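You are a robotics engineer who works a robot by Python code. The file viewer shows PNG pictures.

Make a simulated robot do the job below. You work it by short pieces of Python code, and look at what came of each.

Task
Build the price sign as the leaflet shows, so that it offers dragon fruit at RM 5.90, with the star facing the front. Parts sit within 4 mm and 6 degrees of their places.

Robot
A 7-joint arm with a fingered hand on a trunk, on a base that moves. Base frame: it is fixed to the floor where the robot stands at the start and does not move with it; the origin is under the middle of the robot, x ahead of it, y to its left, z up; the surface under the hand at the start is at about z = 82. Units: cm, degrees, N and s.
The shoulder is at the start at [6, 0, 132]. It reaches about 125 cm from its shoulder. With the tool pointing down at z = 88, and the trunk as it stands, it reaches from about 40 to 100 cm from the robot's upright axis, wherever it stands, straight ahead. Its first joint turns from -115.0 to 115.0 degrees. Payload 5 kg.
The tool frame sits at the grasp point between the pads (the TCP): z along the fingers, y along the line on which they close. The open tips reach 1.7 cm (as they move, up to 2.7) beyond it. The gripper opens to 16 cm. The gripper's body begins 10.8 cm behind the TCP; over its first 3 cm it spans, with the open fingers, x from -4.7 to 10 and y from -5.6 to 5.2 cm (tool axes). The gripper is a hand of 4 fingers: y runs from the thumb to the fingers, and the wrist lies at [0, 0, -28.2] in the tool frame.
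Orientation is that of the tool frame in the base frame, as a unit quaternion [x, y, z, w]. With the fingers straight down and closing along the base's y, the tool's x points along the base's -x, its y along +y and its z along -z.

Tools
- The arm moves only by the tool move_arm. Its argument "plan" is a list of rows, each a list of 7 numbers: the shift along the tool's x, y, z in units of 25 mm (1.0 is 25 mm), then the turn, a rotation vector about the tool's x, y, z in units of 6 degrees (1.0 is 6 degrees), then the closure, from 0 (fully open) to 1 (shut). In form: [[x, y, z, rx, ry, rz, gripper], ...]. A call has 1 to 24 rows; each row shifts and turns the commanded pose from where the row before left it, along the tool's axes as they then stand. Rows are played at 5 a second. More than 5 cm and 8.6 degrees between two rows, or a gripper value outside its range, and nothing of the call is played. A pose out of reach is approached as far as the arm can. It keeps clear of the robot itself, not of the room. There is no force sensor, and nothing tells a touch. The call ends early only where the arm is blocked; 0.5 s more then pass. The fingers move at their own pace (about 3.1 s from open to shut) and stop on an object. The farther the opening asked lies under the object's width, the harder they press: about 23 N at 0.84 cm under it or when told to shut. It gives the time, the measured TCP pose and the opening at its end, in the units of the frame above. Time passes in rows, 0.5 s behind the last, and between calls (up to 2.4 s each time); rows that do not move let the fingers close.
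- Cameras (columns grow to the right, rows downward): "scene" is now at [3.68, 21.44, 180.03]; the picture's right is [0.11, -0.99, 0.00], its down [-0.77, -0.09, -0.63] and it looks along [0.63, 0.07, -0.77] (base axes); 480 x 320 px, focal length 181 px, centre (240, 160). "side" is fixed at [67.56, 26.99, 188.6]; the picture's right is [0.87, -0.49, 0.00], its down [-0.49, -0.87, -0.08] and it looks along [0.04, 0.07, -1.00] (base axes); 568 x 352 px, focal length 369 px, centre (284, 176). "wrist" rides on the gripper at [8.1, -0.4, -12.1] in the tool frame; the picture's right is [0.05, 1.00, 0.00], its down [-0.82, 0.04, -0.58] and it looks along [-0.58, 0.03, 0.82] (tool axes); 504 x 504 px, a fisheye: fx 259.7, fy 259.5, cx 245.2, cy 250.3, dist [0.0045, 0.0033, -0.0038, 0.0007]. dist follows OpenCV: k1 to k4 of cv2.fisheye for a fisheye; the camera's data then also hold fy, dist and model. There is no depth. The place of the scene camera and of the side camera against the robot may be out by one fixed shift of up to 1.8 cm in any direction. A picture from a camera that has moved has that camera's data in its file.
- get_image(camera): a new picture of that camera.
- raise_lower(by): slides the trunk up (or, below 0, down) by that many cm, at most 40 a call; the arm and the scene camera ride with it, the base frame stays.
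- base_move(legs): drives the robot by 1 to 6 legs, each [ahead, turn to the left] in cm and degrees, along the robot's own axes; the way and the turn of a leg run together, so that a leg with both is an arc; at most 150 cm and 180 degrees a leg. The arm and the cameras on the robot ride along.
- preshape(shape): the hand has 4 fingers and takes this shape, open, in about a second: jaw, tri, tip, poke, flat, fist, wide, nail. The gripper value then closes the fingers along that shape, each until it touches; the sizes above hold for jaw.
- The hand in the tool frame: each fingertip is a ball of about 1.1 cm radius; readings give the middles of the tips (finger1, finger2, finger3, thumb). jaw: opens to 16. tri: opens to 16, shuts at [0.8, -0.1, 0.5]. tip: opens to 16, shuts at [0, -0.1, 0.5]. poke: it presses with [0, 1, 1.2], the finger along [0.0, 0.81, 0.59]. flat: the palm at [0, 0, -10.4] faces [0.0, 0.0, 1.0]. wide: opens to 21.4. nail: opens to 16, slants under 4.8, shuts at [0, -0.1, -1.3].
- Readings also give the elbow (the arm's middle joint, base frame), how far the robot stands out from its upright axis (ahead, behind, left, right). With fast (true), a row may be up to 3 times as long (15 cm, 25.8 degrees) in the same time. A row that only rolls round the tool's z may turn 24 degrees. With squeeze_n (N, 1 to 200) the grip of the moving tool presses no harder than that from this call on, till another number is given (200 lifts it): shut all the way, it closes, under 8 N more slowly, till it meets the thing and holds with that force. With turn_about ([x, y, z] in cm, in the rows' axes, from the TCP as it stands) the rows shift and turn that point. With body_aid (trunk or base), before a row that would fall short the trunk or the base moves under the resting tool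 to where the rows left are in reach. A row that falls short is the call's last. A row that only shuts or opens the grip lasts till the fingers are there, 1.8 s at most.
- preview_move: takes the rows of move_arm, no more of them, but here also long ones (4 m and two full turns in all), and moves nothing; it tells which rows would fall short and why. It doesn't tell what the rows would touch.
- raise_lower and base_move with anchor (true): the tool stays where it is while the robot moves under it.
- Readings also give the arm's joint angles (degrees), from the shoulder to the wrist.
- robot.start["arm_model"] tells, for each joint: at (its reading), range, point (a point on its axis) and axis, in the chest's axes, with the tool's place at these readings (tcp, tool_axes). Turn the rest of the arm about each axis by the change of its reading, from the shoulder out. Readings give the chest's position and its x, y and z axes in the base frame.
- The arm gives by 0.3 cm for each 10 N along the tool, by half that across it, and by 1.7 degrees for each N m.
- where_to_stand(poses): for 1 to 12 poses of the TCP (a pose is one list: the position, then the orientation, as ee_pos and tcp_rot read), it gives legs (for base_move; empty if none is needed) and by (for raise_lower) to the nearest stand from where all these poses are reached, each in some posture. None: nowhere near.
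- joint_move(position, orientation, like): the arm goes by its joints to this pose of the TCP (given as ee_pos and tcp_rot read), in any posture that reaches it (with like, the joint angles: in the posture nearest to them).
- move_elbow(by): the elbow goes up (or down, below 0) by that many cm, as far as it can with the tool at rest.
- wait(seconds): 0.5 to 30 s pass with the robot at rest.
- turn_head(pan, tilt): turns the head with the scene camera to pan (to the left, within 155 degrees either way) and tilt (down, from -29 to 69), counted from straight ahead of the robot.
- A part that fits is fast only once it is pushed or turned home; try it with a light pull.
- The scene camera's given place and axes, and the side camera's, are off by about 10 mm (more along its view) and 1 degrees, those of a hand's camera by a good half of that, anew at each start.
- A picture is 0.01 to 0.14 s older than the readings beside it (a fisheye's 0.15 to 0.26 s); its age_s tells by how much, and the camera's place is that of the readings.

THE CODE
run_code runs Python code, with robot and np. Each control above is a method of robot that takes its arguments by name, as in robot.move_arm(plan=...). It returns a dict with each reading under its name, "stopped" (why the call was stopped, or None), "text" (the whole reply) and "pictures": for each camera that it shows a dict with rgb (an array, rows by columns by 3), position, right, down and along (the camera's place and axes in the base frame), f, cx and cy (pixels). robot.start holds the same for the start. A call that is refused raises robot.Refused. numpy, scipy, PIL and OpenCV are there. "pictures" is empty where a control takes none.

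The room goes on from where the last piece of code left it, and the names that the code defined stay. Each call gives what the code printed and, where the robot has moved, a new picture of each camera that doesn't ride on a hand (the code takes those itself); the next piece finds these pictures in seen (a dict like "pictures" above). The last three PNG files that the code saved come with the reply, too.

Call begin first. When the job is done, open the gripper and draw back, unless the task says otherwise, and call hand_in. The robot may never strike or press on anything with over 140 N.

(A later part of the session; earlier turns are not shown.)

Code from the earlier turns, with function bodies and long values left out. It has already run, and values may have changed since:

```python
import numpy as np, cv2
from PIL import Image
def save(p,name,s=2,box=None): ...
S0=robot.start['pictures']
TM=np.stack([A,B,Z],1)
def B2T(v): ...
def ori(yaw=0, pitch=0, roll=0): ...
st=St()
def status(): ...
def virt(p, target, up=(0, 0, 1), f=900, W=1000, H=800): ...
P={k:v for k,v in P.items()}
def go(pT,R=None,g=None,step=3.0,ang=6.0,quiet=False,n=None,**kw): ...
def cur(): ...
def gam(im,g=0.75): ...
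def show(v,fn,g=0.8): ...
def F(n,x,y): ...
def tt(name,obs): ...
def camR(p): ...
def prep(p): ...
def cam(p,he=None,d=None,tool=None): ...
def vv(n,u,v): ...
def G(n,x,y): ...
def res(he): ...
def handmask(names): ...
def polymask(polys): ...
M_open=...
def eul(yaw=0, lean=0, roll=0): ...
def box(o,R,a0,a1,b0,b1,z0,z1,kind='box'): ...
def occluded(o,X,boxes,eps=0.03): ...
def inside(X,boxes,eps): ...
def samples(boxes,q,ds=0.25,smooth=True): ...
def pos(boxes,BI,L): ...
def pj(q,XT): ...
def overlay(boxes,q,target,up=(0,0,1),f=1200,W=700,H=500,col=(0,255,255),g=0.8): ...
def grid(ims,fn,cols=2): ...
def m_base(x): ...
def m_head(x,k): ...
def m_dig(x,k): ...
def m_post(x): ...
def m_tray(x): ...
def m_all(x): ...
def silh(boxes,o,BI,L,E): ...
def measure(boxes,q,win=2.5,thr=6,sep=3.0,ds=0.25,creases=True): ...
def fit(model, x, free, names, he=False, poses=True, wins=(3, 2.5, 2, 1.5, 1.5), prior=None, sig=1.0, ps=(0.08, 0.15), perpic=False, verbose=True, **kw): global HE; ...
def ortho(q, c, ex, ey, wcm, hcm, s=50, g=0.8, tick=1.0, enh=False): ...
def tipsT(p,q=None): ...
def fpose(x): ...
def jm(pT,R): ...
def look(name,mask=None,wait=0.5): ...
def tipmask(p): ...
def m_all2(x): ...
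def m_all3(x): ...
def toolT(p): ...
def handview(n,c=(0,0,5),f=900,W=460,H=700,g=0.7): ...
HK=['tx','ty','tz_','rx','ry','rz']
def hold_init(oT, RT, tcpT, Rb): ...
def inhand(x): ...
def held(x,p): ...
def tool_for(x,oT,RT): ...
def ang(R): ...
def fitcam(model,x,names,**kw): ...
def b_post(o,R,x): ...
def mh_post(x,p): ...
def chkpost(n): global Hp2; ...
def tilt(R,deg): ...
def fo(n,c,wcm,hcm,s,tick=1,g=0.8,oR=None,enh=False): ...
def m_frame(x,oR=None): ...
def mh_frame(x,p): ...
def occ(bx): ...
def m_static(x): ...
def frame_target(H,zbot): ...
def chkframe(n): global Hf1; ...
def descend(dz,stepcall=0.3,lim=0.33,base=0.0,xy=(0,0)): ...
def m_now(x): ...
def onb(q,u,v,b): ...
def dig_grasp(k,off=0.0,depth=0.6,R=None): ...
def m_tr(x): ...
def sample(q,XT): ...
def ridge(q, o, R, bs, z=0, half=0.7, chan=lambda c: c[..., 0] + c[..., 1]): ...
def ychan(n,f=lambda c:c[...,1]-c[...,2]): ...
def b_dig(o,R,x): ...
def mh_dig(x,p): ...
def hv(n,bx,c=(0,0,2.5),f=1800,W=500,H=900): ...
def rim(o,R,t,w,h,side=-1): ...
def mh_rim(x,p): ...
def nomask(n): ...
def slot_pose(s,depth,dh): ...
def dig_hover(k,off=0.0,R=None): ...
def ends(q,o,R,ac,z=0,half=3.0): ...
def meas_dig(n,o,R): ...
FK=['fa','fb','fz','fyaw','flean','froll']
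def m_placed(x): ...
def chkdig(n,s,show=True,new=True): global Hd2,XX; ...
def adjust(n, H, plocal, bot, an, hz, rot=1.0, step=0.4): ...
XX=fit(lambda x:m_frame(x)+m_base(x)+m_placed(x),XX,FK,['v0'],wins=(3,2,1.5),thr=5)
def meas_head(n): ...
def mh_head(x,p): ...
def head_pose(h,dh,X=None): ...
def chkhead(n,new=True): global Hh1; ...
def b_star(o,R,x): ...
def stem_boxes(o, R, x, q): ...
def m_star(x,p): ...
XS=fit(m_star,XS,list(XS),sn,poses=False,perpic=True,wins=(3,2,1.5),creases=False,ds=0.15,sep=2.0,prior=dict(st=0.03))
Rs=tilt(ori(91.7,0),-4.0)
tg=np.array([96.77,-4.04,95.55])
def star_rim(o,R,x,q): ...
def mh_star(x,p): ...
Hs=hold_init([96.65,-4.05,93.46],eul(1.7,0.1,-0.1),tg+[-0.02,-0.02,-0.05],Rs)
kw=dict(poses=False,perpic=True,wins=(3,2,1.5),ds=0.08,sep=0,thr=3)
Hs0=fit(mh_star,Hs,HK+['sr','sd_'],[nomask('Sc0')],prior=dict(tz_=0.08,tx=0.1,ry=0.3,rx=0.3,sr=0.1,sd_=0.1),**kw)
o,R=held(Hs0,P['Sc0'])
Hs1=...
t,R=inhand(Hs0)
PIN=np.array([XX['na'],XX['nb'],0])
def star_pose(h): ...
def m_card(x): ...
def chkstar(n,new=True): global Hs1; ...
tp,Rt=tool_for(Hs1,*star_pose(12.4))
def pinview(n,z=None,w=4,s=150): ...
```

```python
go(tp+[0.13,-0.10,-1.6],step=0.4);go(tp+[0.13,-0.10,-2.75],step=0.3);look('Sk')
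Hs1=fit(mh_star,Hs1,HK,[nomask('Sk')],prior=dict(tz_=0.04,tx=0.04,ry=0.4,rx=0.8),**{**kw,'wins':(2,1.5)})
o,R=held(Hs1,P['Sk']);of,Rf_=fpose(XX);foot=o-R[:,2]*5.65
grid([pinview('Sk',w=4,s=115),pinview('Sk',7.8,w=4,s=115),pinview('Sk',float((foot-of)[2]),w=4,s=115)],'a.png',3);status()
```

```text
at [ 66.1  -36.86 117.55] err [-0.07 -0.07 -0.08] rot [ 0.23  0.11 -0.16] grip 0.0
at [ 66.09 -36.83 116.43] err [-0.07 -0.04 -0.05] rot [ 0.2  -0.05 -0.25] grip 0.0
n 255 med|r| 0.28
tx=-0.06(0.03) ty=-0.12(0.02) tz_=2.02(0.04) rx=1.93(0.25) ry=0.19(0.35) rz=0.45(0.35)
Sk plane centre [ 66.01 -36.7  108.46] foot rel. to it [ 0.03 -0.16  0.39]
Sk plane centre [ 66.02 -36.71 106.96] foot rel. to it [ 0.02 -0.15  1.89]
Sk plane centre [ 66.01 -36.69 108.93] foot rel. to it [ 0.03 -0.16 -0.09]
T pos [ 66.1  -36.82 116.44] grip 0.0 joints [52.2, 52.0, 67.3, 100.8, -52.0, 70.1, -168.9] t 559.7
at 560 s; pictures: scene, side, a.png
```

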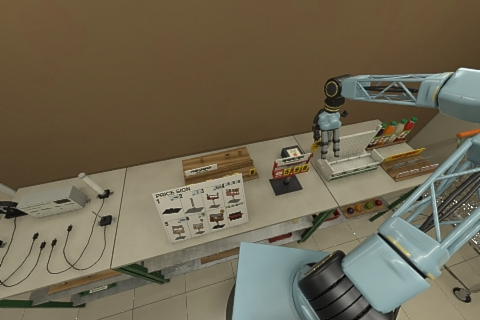

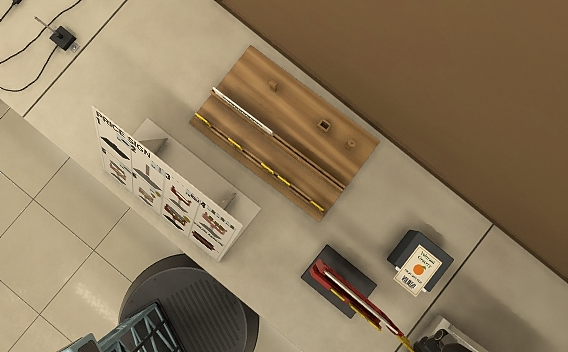

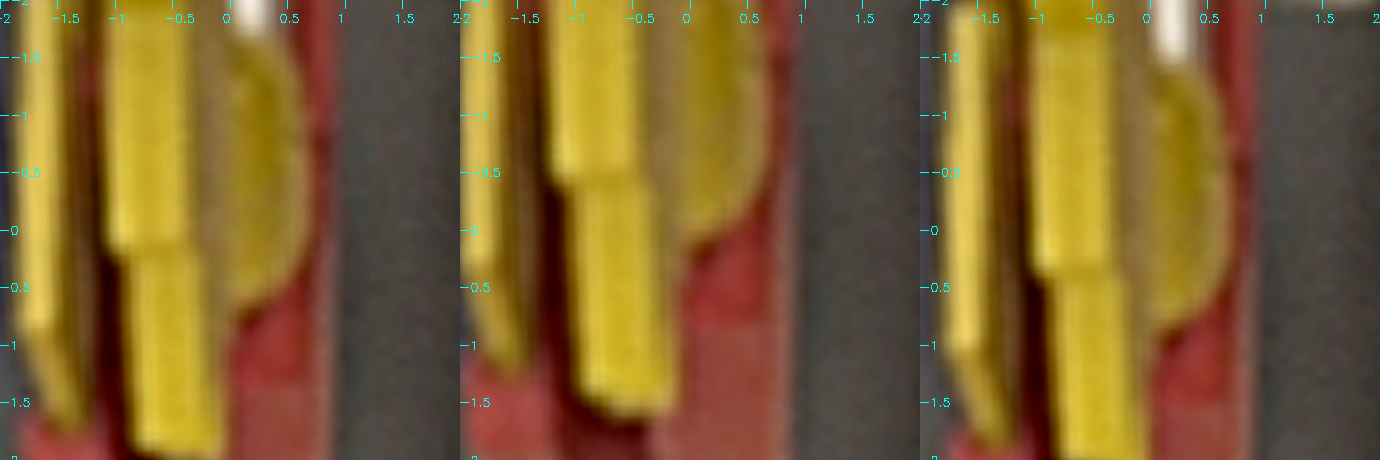

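```python
go(cur()+[0.10,0.05,0],n=1);look('Sl')
def sv(n):
    global Hs1
    Hs1=fit(mh_star,Hs1,HK,[nomask(n)],prior=dict(tz_=0.04,tx=0.04,ry=0.6,rx=0.8),**{**kw,'wins':(2.5,2,1.5)})
    o,R=held(Hs1,P[n]);of,Rf_=fpose(XX);foot=o-R[:,2]*5.65
    return [pinview(n,7.8,w=4,s=115),pinview(n,float((foot-of)[2]),w=4,s=115)]
i1=sv('Sl')
descend(1.0,stepcall=0.2,lim=0.22,base=-0.05);look('Sm');i2=sv('Sm')
grid(i1+i2,'a.png',2)
```

```text
at [ 66.26 -36.77 116.49] err [-0.   -0.03  0.01] rot [ 0.2  -0.05 -0.25] grip 0.0
n 279 med|r| 0.25
tx=-0.06(0.03) ty=-0.13(0.01) tz_=2.01(0.04) rx=2.19(0.23) ry=0.31(0.46) rz=0.69(0.32)
Sl plane centre [ 66.02 -36.71 106.96] foot rel. to it [ 0.26 -0.12  1.86]
Sl plane centre [ 66.01 -36.69 108.9 ] foot rel. to it [ 0.28 -0.14 -0.09]
z 116.28 err [0.02 0.06 0.  ] 0.0 [-0.02, 0.97, 0.6] [0.02, -1.06, 0.42]
z 116.08 err [-0.06  0.03  0.08] 0.0 [-0.02, 0.97, 0.6] [0.02, -1.06, 0.42]
z 115.88 err [-0.16 -0.02 -0.01] 0.0 [-0.02, 0.97, 0.6] [0.02, -1.06, 0.42]
z 115.68 err [0.07 0.09 0.  ] 0.0 [-0.02, 0.97, 0.6] [0.02, -1.06, 0.42]
z 115.48 err [ 0.06 -0.06  0.01] 0.0 [-0.02, 0.97, 0.6] [0.02, -1.06, 0.42]
n 280 med|r| 0.3
tx=-0.06(0.03) ty=-0.13(0.02) tz_=2.00(0.04) rx=2.28(0.27) ry=0.36(0.45) rz=0.71(0.29)
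Sm plane centre [ 66.02 -36.71 106.96] foot rel. to it [0.17 0.04 1.03]
Sm plane centre [ 66.01 -36.7  108.07] foot rel. to it [ 0.18  0.03 -0.09]
at 565 s; pictures: scene, side, a.png
```

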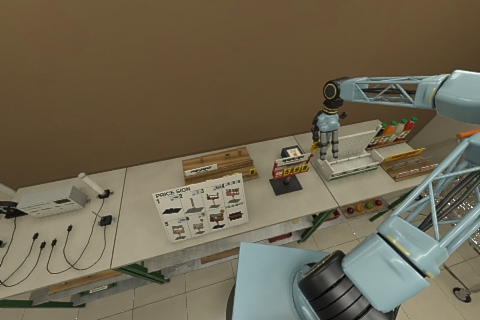

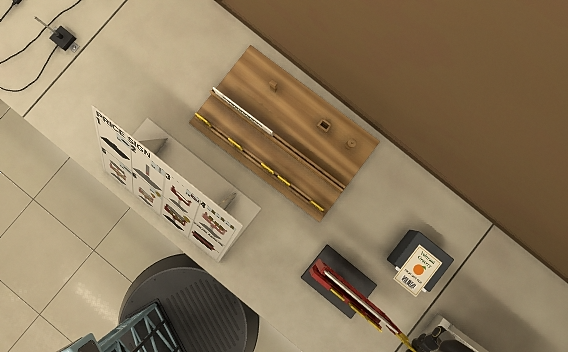

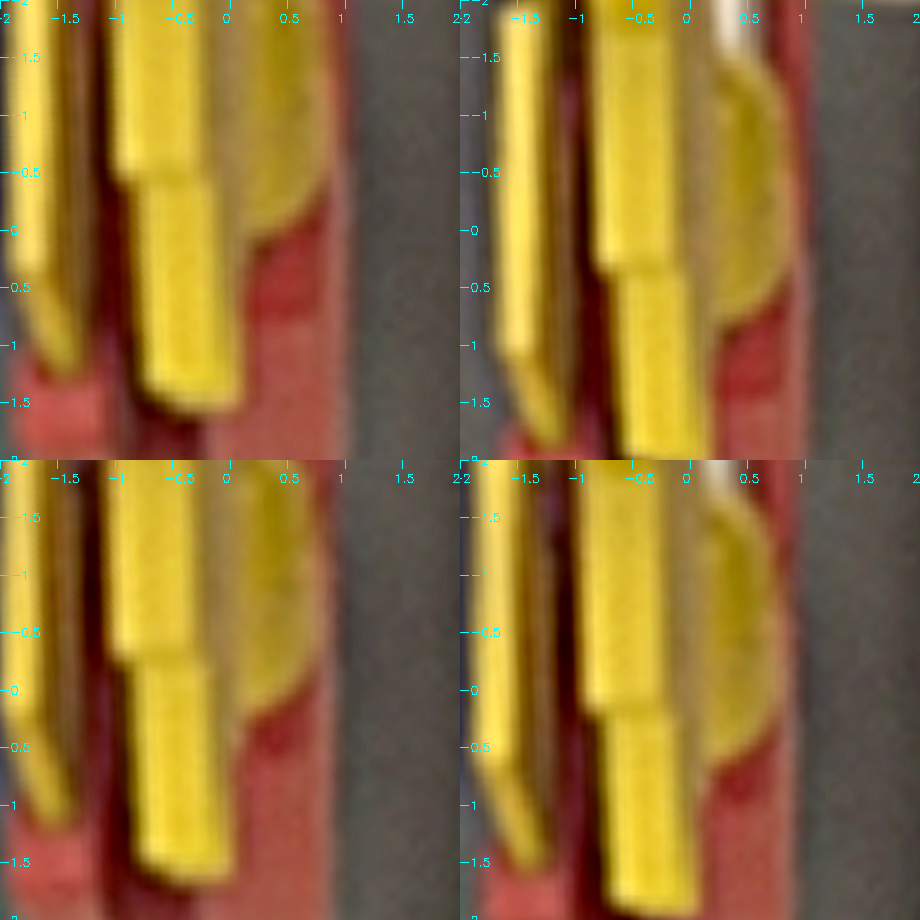

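```python
descend(1.5,stepcall=0.15,lim=0.2,base=0.02);look('Sn');i2=sv('Sn')
o,R=held(Hs1,P['Sn']);print('star angles',ang(R),'read-cmd',toolT(P['Sn'])[0]-cur())
grid(i2[:1]+[overlay(m_frame(XX)+m_base(XX),cam(P['Sn']),fpose(XX)[0]+[0,-6,0],up=(0,1,0),f=500,W=460,H=460)],'a.png',2)
```

```text
z 115.33 err [-0.02 -0.06  0.06] 0.0 [-0.02, 0.97, 0.6] [0.02, -1.06, 0.42]
z 115.18 err [ 0.09 -0.05 -0.05] 0.0 [-0.02, 0.97, 0.6] [0.02, -1.06, 0.42]
z 115.03 err [ 0.07 -0.05  0.06] 0.0 [-0.02, 0.97, 0.6] [0.02, -1.06, 0.42]
z 114.88 err [-0.17 -0.04  0.13] 0.0 [-0.02, 0.97, 0.6] [0.02, -1.06, 0.42]
z 114.73 err [-0.05  0.04  0.05] 0.0 [-0.02, 0.97, 0.6] [0.02, -1.06, 0.42]
z 114.58 err [ 0.05  0.05 -0.08] 0.0 [-0.02, 0.97, 0.6] [0.02, -1.06, 0.42]
z 114.43 err [-0.12  0.13  0.17] 0.0 [-0.02, 0.97, 0.6] [0.02, -1.06, 0.42]
z 114.28 err [0.05 0.01 0.1 ] 0.0 [-0.02, 0.97, 0.6] [0.02, -1.06, 0.42]
z 114.13 err [-0.05  0.07  0.1 ] 0.0 [-0.02, 0.97, 0.6] [0.02, -1.06, 0.42]
z 113.98 err [-0.01 -0.05  0.11] 0.05 [-0.02, 0.97, 0.6] [0.02, -1.06, 0.42]
n 284 med|r| 0.39
tx=-0.07(0.03) ty=-0.11(0.02) tz_=1.98(0.04) rx=2.01(0.30) ry=0.51(0.47) rz=0.41(0.32)
Sn plane centre [ 66.02 -36.71 106.96] foot rel. to it [ 0.31 -0.14 -0.5 ]
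Sn plane centre [ 66.03 -36.71 106.54] foot rel. to it [ 0.31 -0.13 -0.09]
star angles [-0.92 -1.35 -0.79] read-cmd [-0.02 -0.09  0.11]
at 572 s; pictures: scene, side, a.png
```

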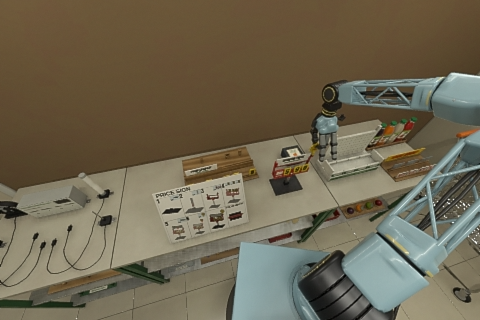

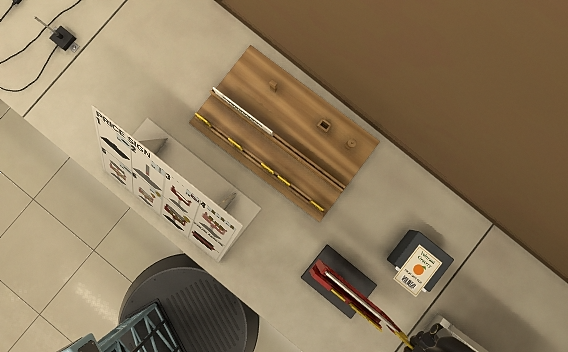

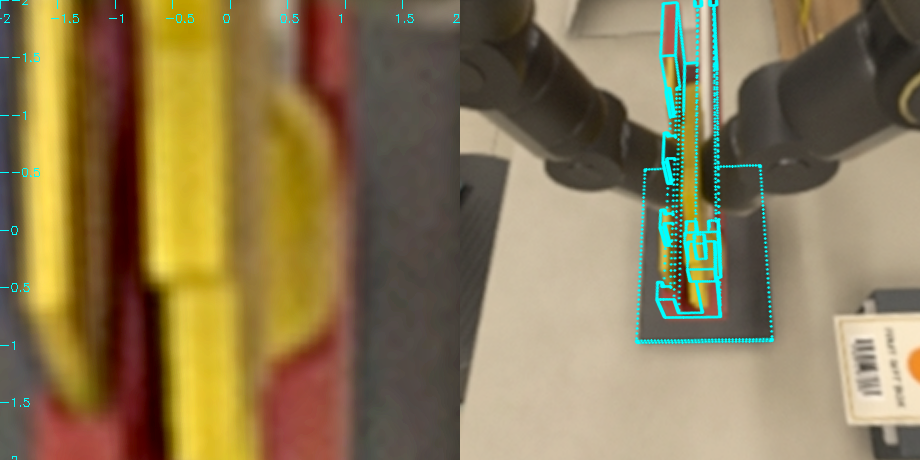

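```python
def m_base6(x):
    o=[x['ba'],x['bb'],x['bz']];R=eul(x['byaw'],x['blean'],x['broll'])
    return [box(o,R,-x['bd']/2,x['bd']/2,-x['bw']/2,x['bw']/2,-x['bt'],0)]
XX.update(blean=0,broll=0)
ims=[]
for n in['Sl','Sm','Sn']:
    o,R=held(Hs1,P[n]);so=occ(b_star(o,R,Hs1)+[box(o,R,-.7,.7,-.7,.7,-5.65,-3)])
    Xn=fit(lambda x:m_frame(x)+m_placed(x)+occ(m_card(x))+so,XX,FK,[n],poses=False,wins=(5,4,3,2,1.5),thr=5,prior=dict(fa=0.3,fb=0.6,fz=0.2,fyaw=1.5,flean=0.7,froll=2))
    Xb=fit(lambda x:m_base6(x)+occ(m_frame(x))+so,Xn,['ba','bb','bz','byaw','blean','broll'],[n],poses=False,wins=(4,3,2,1.5),prior=dict(ba=0.2,bb=0.2,bz=0.2))
    ims.append(overlay(m_base6(XX)+m_frame(XX),cam(P[n]),fpose(XX)[0]+[0,-2,0],up=(0,1,0),f=1100,W=460,H=1000))
grid(ims,'a.png',3)
```

```text
n 123 med|r| 0.21
fa=64.96(0.04) fb=-25.50(0.09) fz=99.01(0.15) fyaw=-1.79(0.25) flean=-0.57(0.48) froll=-1.94(1.24)
n 103 med|r| 0.09
ba=65.22(0.05) bb=-25.75(0.07) bz=83.08(0.17) byaw=-0.15(0.54) blean=-0.65(2.38) broll=-0.14(2.37)
n 144 med|r| 0.27
fa=64.91(0.03) fb=-25.59(0.10) fz=99.15(0.15) fyaw=-1.09(0.22) flean=-0.69(0.42) froll=-0.51(0.85)
n 101 med|r| 0.1
ba=65.04(0.05) bb=-25.61(0.07) bz=83.15(0.17) byaw=-0.12(0.54) blean=-0.06(2.34) broll=-0.92(2.35)
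n 139 med|r| 0.27
fa=64.95(0.03) fb=-25.63(0.09) fz=99.02(0.12) fyaw=-1.41(0.18) flean=-0.20(0.35) froll=-1.11(0.43)
n 98 med|r| 0.08
ba=65.20(0.05) bb=-25.74(0.07) bz=83.07(0.17) byaw=-0.27(0.55) blean=-0.47(2.34) broll=0.07(2.30)
at 572 s; pictures: a.png
```

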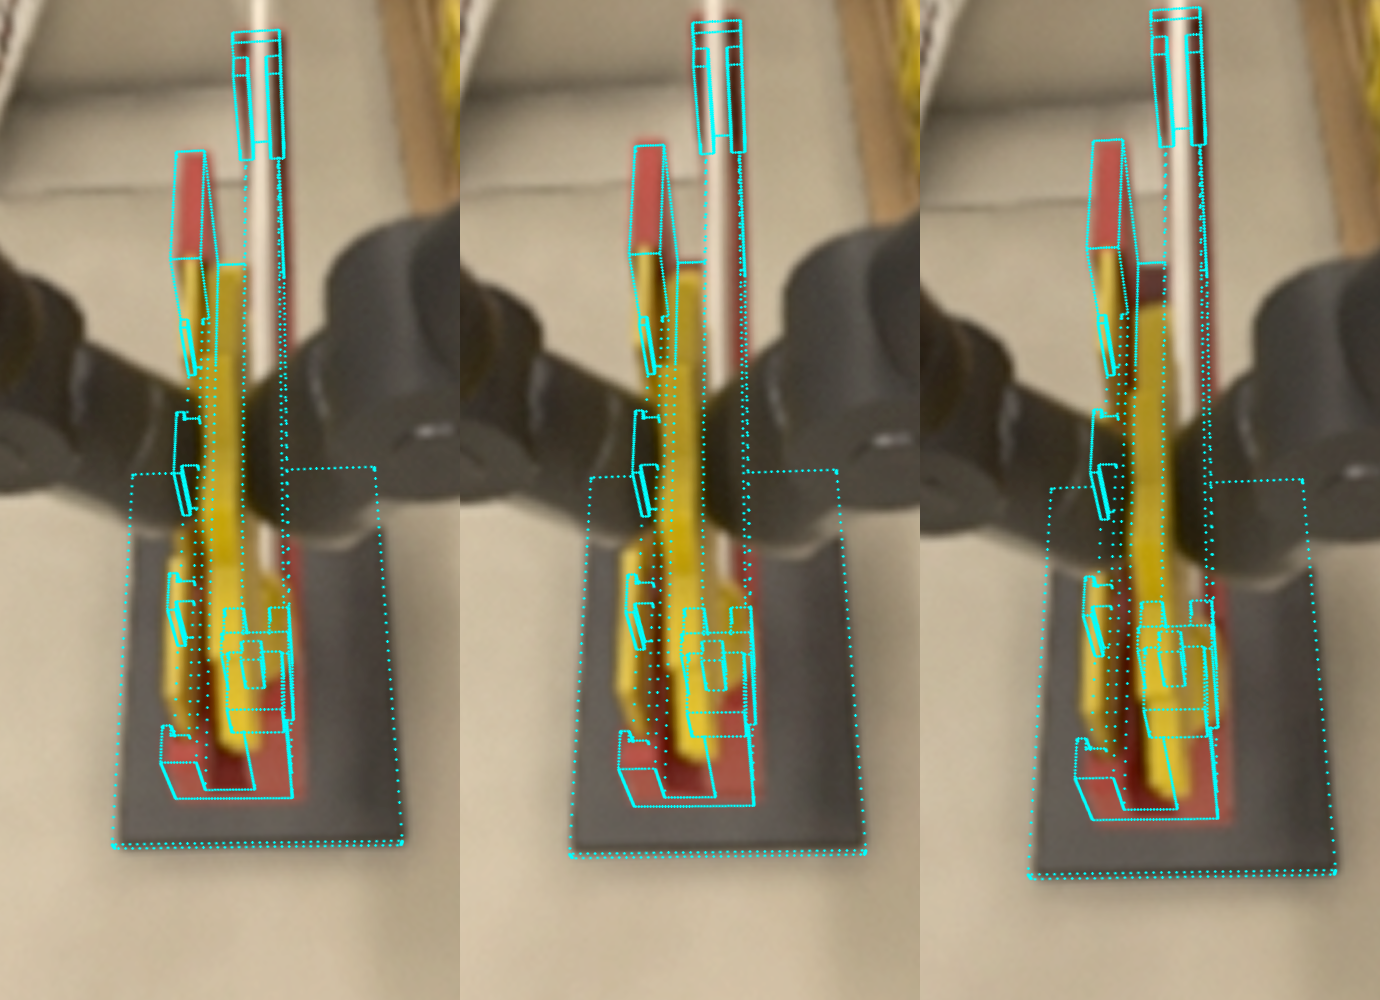

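```python
descend(0.45,stepcall=0.15,lim=0.3,base=0.02);look('So');i2=sv('So')
o,R=held(Hs1,P['So']);print('star angles',ang(R),'read-cmd',toolT(P['So'])[0]-cur())
grid(i2[:1]+[overlay(m_frame(XX)+m_base(XX),cam(P['So']),fpose(XX)[0]+[0,-3,0],up=(0,1,0),f=500,W=460,H=460)],'a.png',2)
```

```text
z 113.83 err [-0.04 -0.08  0.22] 0.08 [0.06, 1.08, 0.51] [0.02, -1.06, 0.42]
z 113.68 err [ 0.   -0.19  0.34] 0.12 [0.06, 1.08, 0.51] [0.02, -1.06, 0.42]
load
n 247 med|r| 0.34
tx=-0.08(0.03) ty=-0.10(0.02) tz_=1.97(0.04) rx=1.79(0.34) ry=0.67(0.48) rz=0.23(0.32)
So plane centre [ 66.02 -36.71 106.96] foot rel. to it [ 0.19 -0.23 -0.56]
So plane centre [ 66.03 -36.71 106.48] foot rel. to it [ 0.18 -0.23 -0.09]
star angles [-0.65 -1.16 -0.9 ] read-cmd [-0.11 -0.19  0.33]
at 574 s; pictures: scene, side, a.png
```

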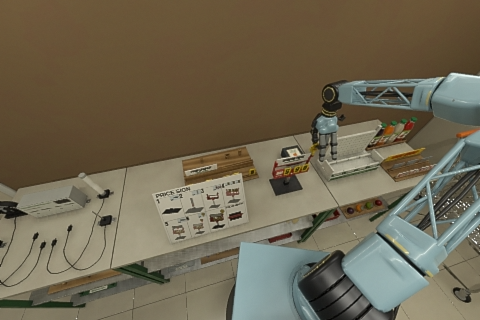

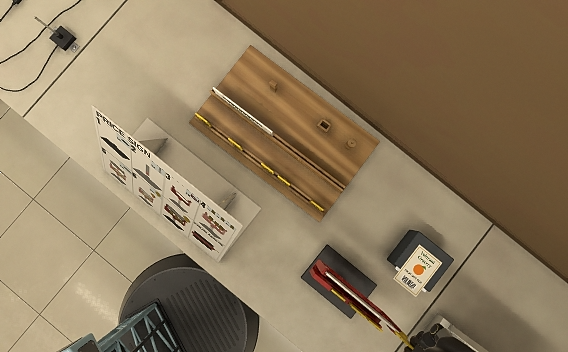

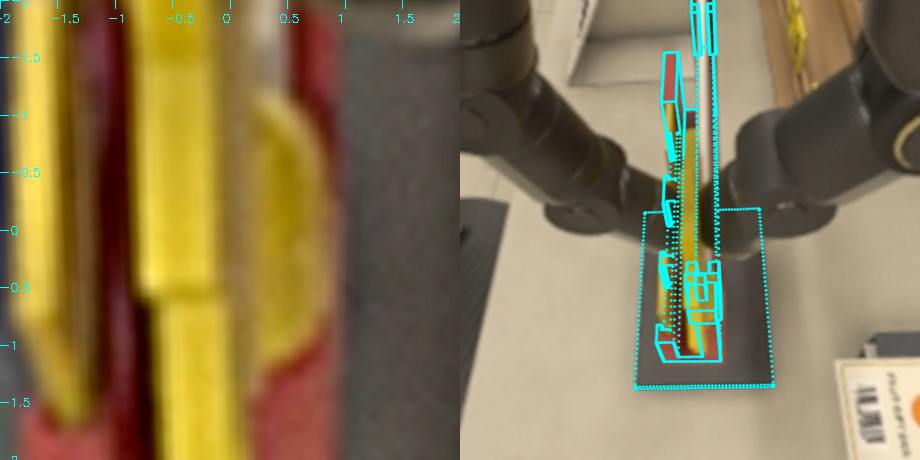

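```python
go([*cur()[:2],114.05],step=0.15);go(cur(),g=0.85);look('Sp',wait=1.0)
go(cur()+[0,0,6],step=0.6);look('Sq')
go([66,-30,123],step=1.5);look('Sr')
st.r=robot.preshape(shape='jaw');st.g=0
go([66,-30,124],ori(45,0));look('F1',M_open)
go([63,-30,121],ori(0,20));look('F2',M_open)
go([60,-30,113],ori(0,35));look('F3',M_open);status()
grid([gam(virt(cam(P['Sq']),[66,-34,110],up=(0,1,0),f=800,W=500,H=900)['rgb']),gam(virt(cam(P['F3']),[65,-28,101],f=560,W=900,H=900)['rgb'])][::1][1:],'a.png',1)
grid([gam(virt(cam(P[n]),[66,-32,108],up=(0,1,0),f=800,W=500,H=900)['rgb']) for n in('Sp','Sq')],'b.png',2)
```

```text
at [ 66.24 -36.83 114.15] err [-0.03 -0.09  0.1 ] rot [ 0.2  -0.05 -0.25] grip 0.1
at [ 66.25 -36.86 114.01] err [-0.01 -0.12 -0.04] rot [ 0.2  -0.05 -0.25] grip 2.28
at [ 66.3  -36.74 120.15] err [0.03 0.   0.1 ] rot [ 0.2  -0.05 -0.25] grip 2.28
at [ 65.97 -29.96 123.03] err [-0.03  0.04  0.03] rot [-0.02  0.08  0.01] grip 2.28
at [ 65.95 -30.05 123.97] err [-0.05 -0.05 -0.03] rot [ 0.16 -0.2  -0.07] grip 15.99
at [ 63.02 -29.79 121.13] err [0.02 0.21 0.13] rot [ 0.12  0.06 -0.18] grip 15.99
at [ 60.03 -30.02 112.95] err [ 0.03 -0.02 -0.05] rot [-0.15 -0.29 -0.13] grip 15.99
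T pos [ 60.01 -30.05 112.96] grip 15.99 joints [53.4, 26.1, 41.9, 138.0, -37.1, -7.5, -92.2] t 590.2
at 590 s; pictures: scene, side, a.png, b.png
```

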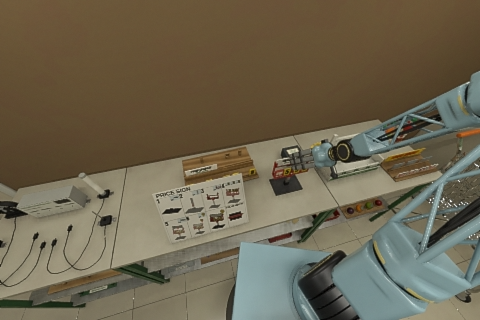

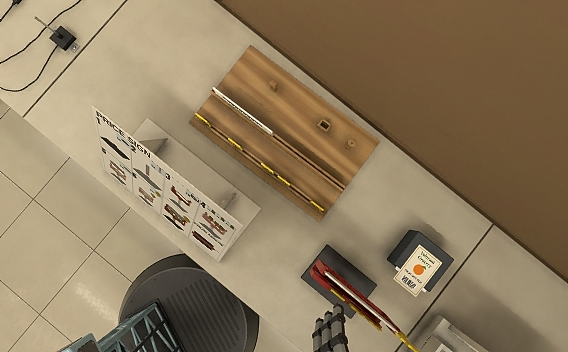

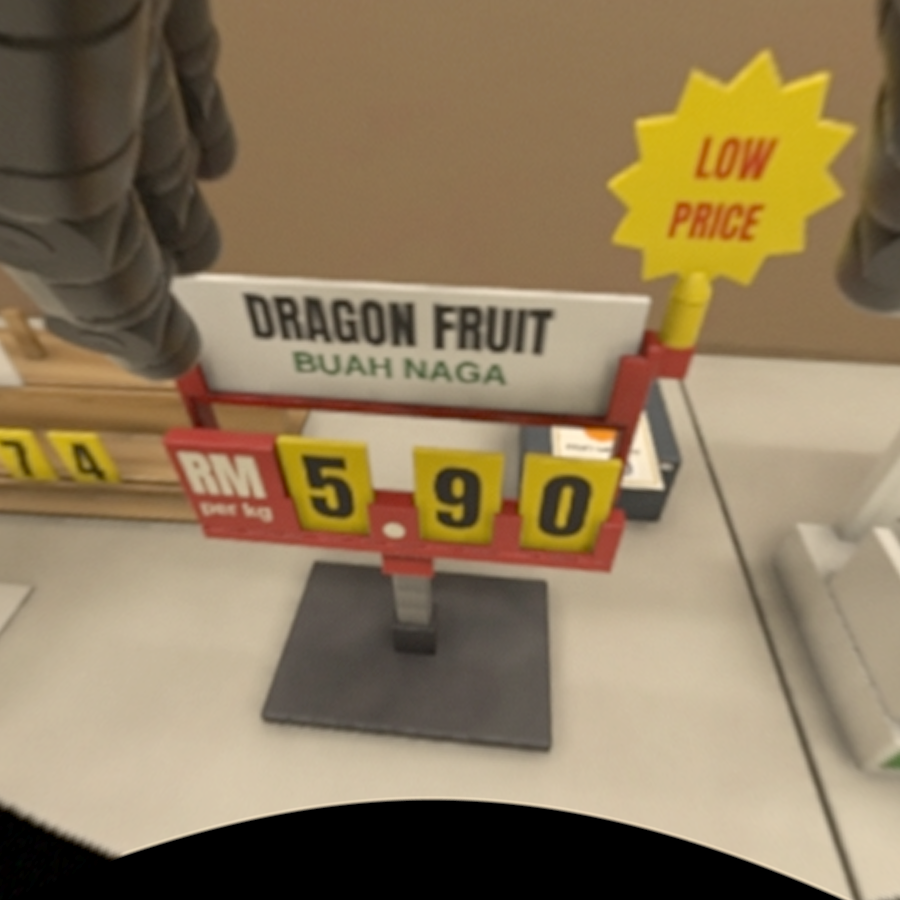

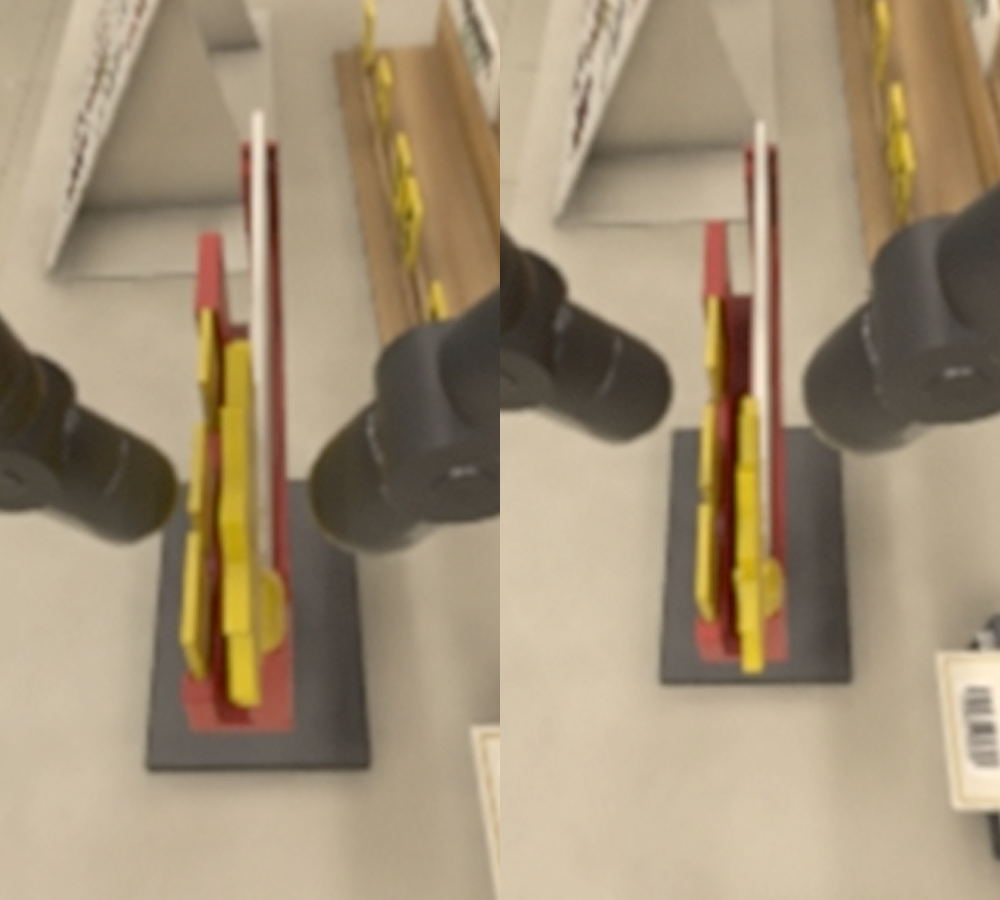

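```python
XA={**XX,**XS};XA.update(sa=66.2,sb=-36.8,sz=112.1,syaw=-0.7,slean=-1,sroll=-0.5,sr=3.7,sd_=1.35,sl=5.3)
Fn=['F1','F2','F3','Sq','Sr']
def so(x):
    o=np.array([x['sa'],x['sb'],x['sz']]);R=eul(x['syaw'],x['slean'],x['sroll']);return occ(b_star(o,R,x)+[box(o,R,-.7,.7,-.7,.7,-5.3,-3)])
XA=fit(lambda x:m_frame(x)+m_base(x)+m_placed(x)+occ(m_card(x))+so(x),XA,FK+['ba','bb','byaw'],Fn,wins=(4,3,2,1.5),thr=5)
XA=fit(m_star,XA,['sa','sb','sz','syaw','slean','sroll','sl','sr'],[ychan(n) for n in Fn],poses=False,perpic=True,wins=(5,3,2,1.5),creases=False,ds=0.15,sep=2.0)
of,Rf_=fpose(XA);oS=np.array([XA['sa'],XA['sb'],XA['sz']]);RS=eul(XA['syaw'],XA['slean'],XA['sroll'])
print('star centre in frame',Rf_.T@(oS-of),'foot',Rf_.T@(oS-RS[:,2]*XA['sl']-of),'angles to frame',ang(Rf_.T@RS))
grid([ortho(cam(P['F3']),of+Rf_@np.array([1.03,-2,9]),-Rf_[:,1],-Rf_[:,2],28,17,48)],'a.png',1)
grid([ortho(cam(P['F3']),of+Rf_@np.array([-1.5,0,0]),-Rf_[:,1],-Rf_[:,2],24,9,55)],'b.png',1)
```

```text
n 1935 med|r| 0.18
fa=65.06(0.05) fb=-25.74(0.05) fz=98.97(0.04) fyaw=-0.43(0.12) flean=-0.20(0.18) froll=-0.18(0.17) ba=65.12(0.06) bb=-25.76(0.06) byaw=-0.10(0.18)
n 504 med|r| 0.37
sa=66.11(0.02) sb=-36.83(0.02) sz=112.50(0.02) syaw=0.05(0.44) slean=-0.25(0.41) sroll=-0.02(0.27) sl=5.64(0.08) sr=3.60(0.02)
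star centre in frame [  1.19 -11.12  13.49] foot [  1.19 -11.1    7.85] angles to frame [ 0.47 -0.05  0.16]
at 590 s; pictures: a.png, b.png
```

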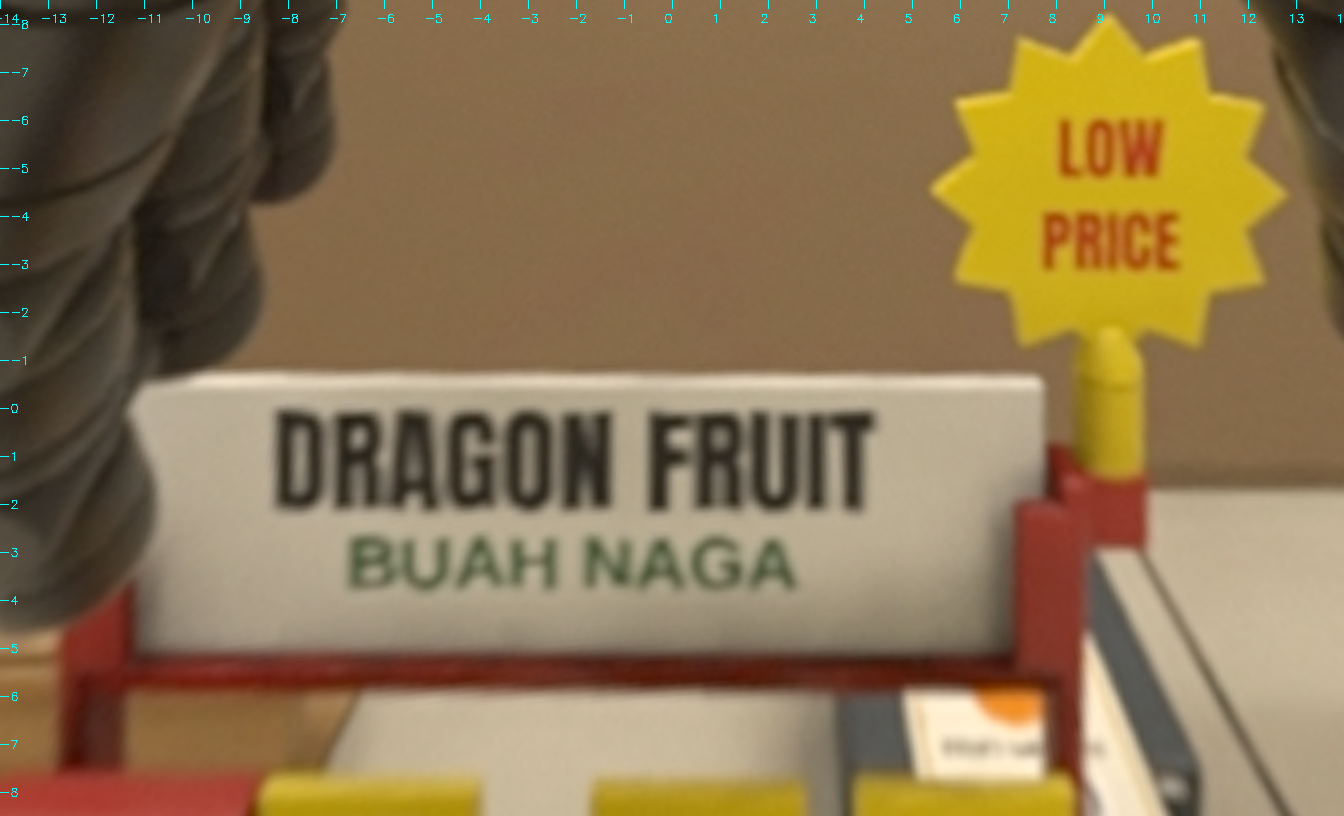

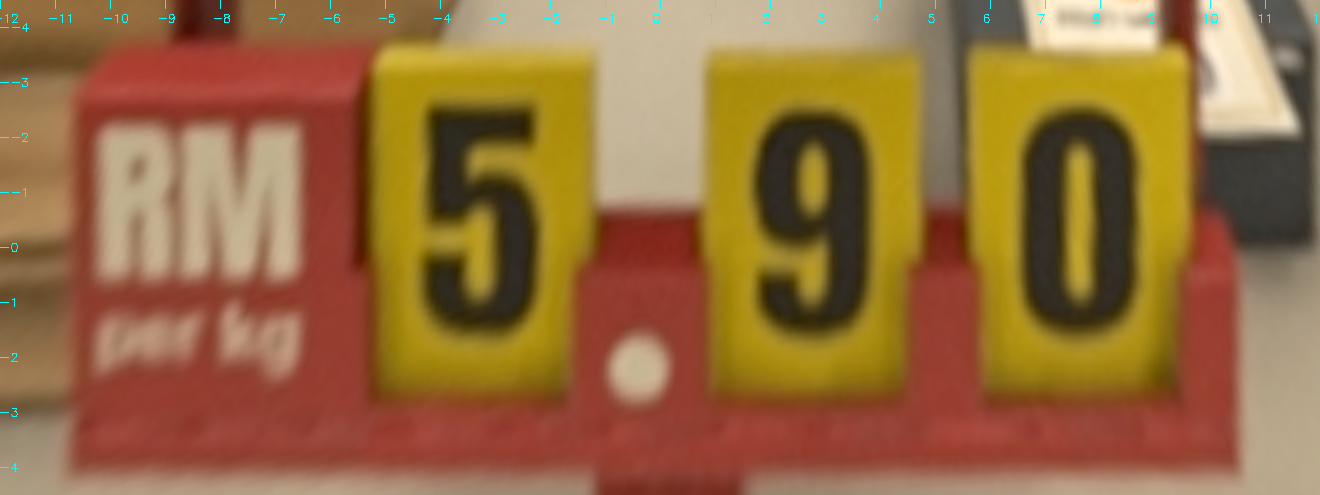

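```python
go([59,-29,124],ori(0,20),step=2);go([60,-10,132],ori(0,0),step=2.5);go([56,18,134],ori(-10,0),step=2.5)
st.r=robot.wait(seconds=5);status()
e=robot.get_image(camera='side')['pictures']['side'];e2=robot.get_image(camera='scene')['pictures']['scene']
Image.fromarray(np.hstack([np.asarray(S0['side']['rgb']),np.asarray(e['rgb'])])).resize((1704,528),Image.LANCZOS).save('a.png')
save(e2,'b.png',6,(160,120,340,220))
```

```text
at [ 58.96 -29.08 124.07] err [-0.04 -0.08  0.07] rot [ 0.    0.08 -0.2 ] grip 15.99
at [ 60.11  -9.95 132.1 ] err [0.11 0.05 0.1 ] rot [ 0.07 -0.25  0.06] grip 15.99
at [ 55.97  18.03 134.21] err [-0.03  0.03  0.21] rot [ 0.11 -0.03  0.21] grip 15.99
T pos [ 55.99  18.   134.21] grip 15.99 joints [18.3, 13.8, 74.1, 114.6, -14.8, 62.2, -39.5] t 601.8
at 602 s; pictures: scene, side, a.png, b.png
```

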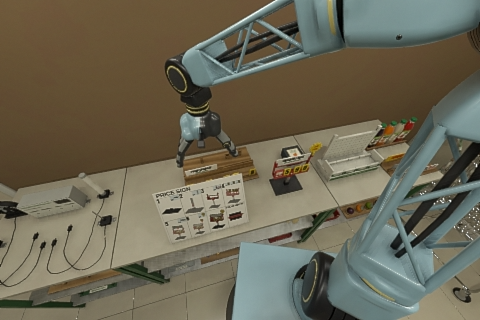

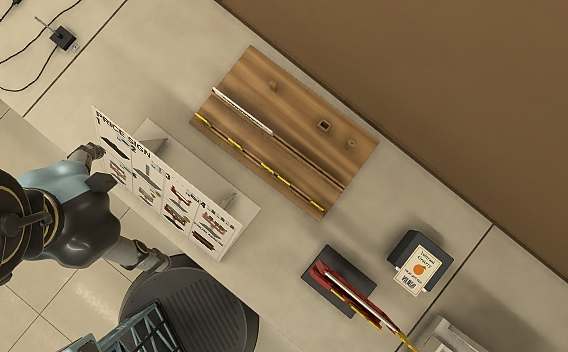

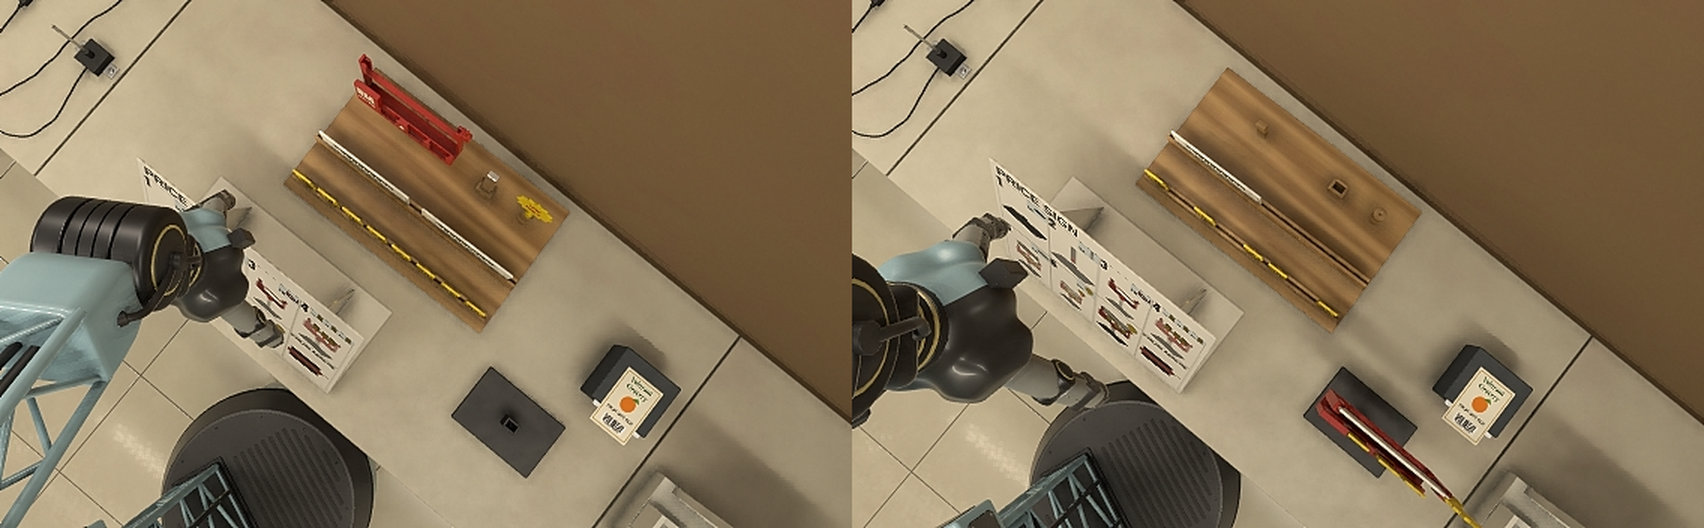

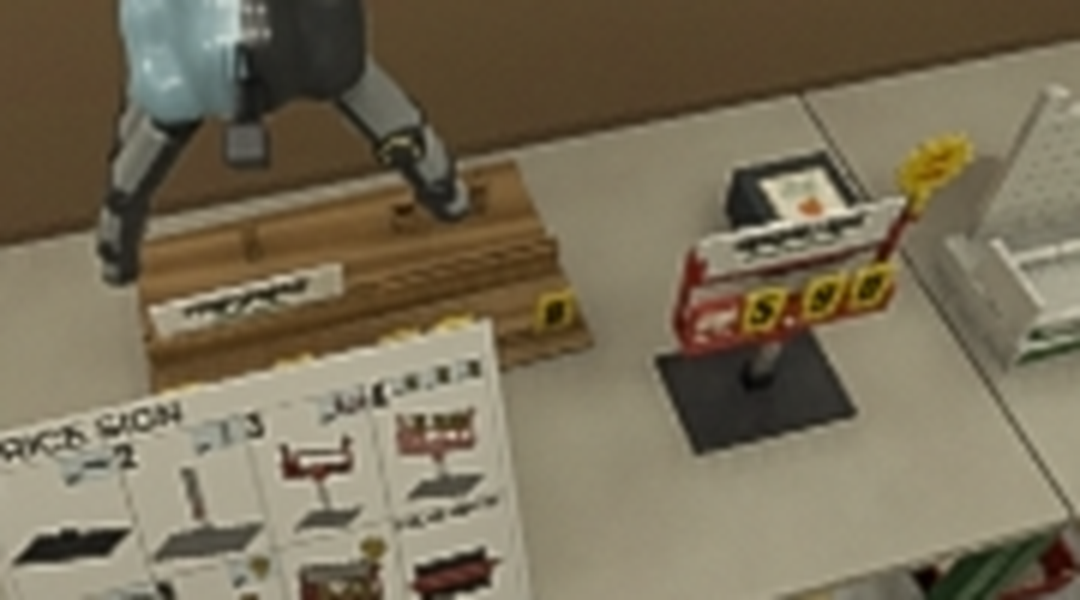

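Request:
hand_in()

```text
Handed in.
```

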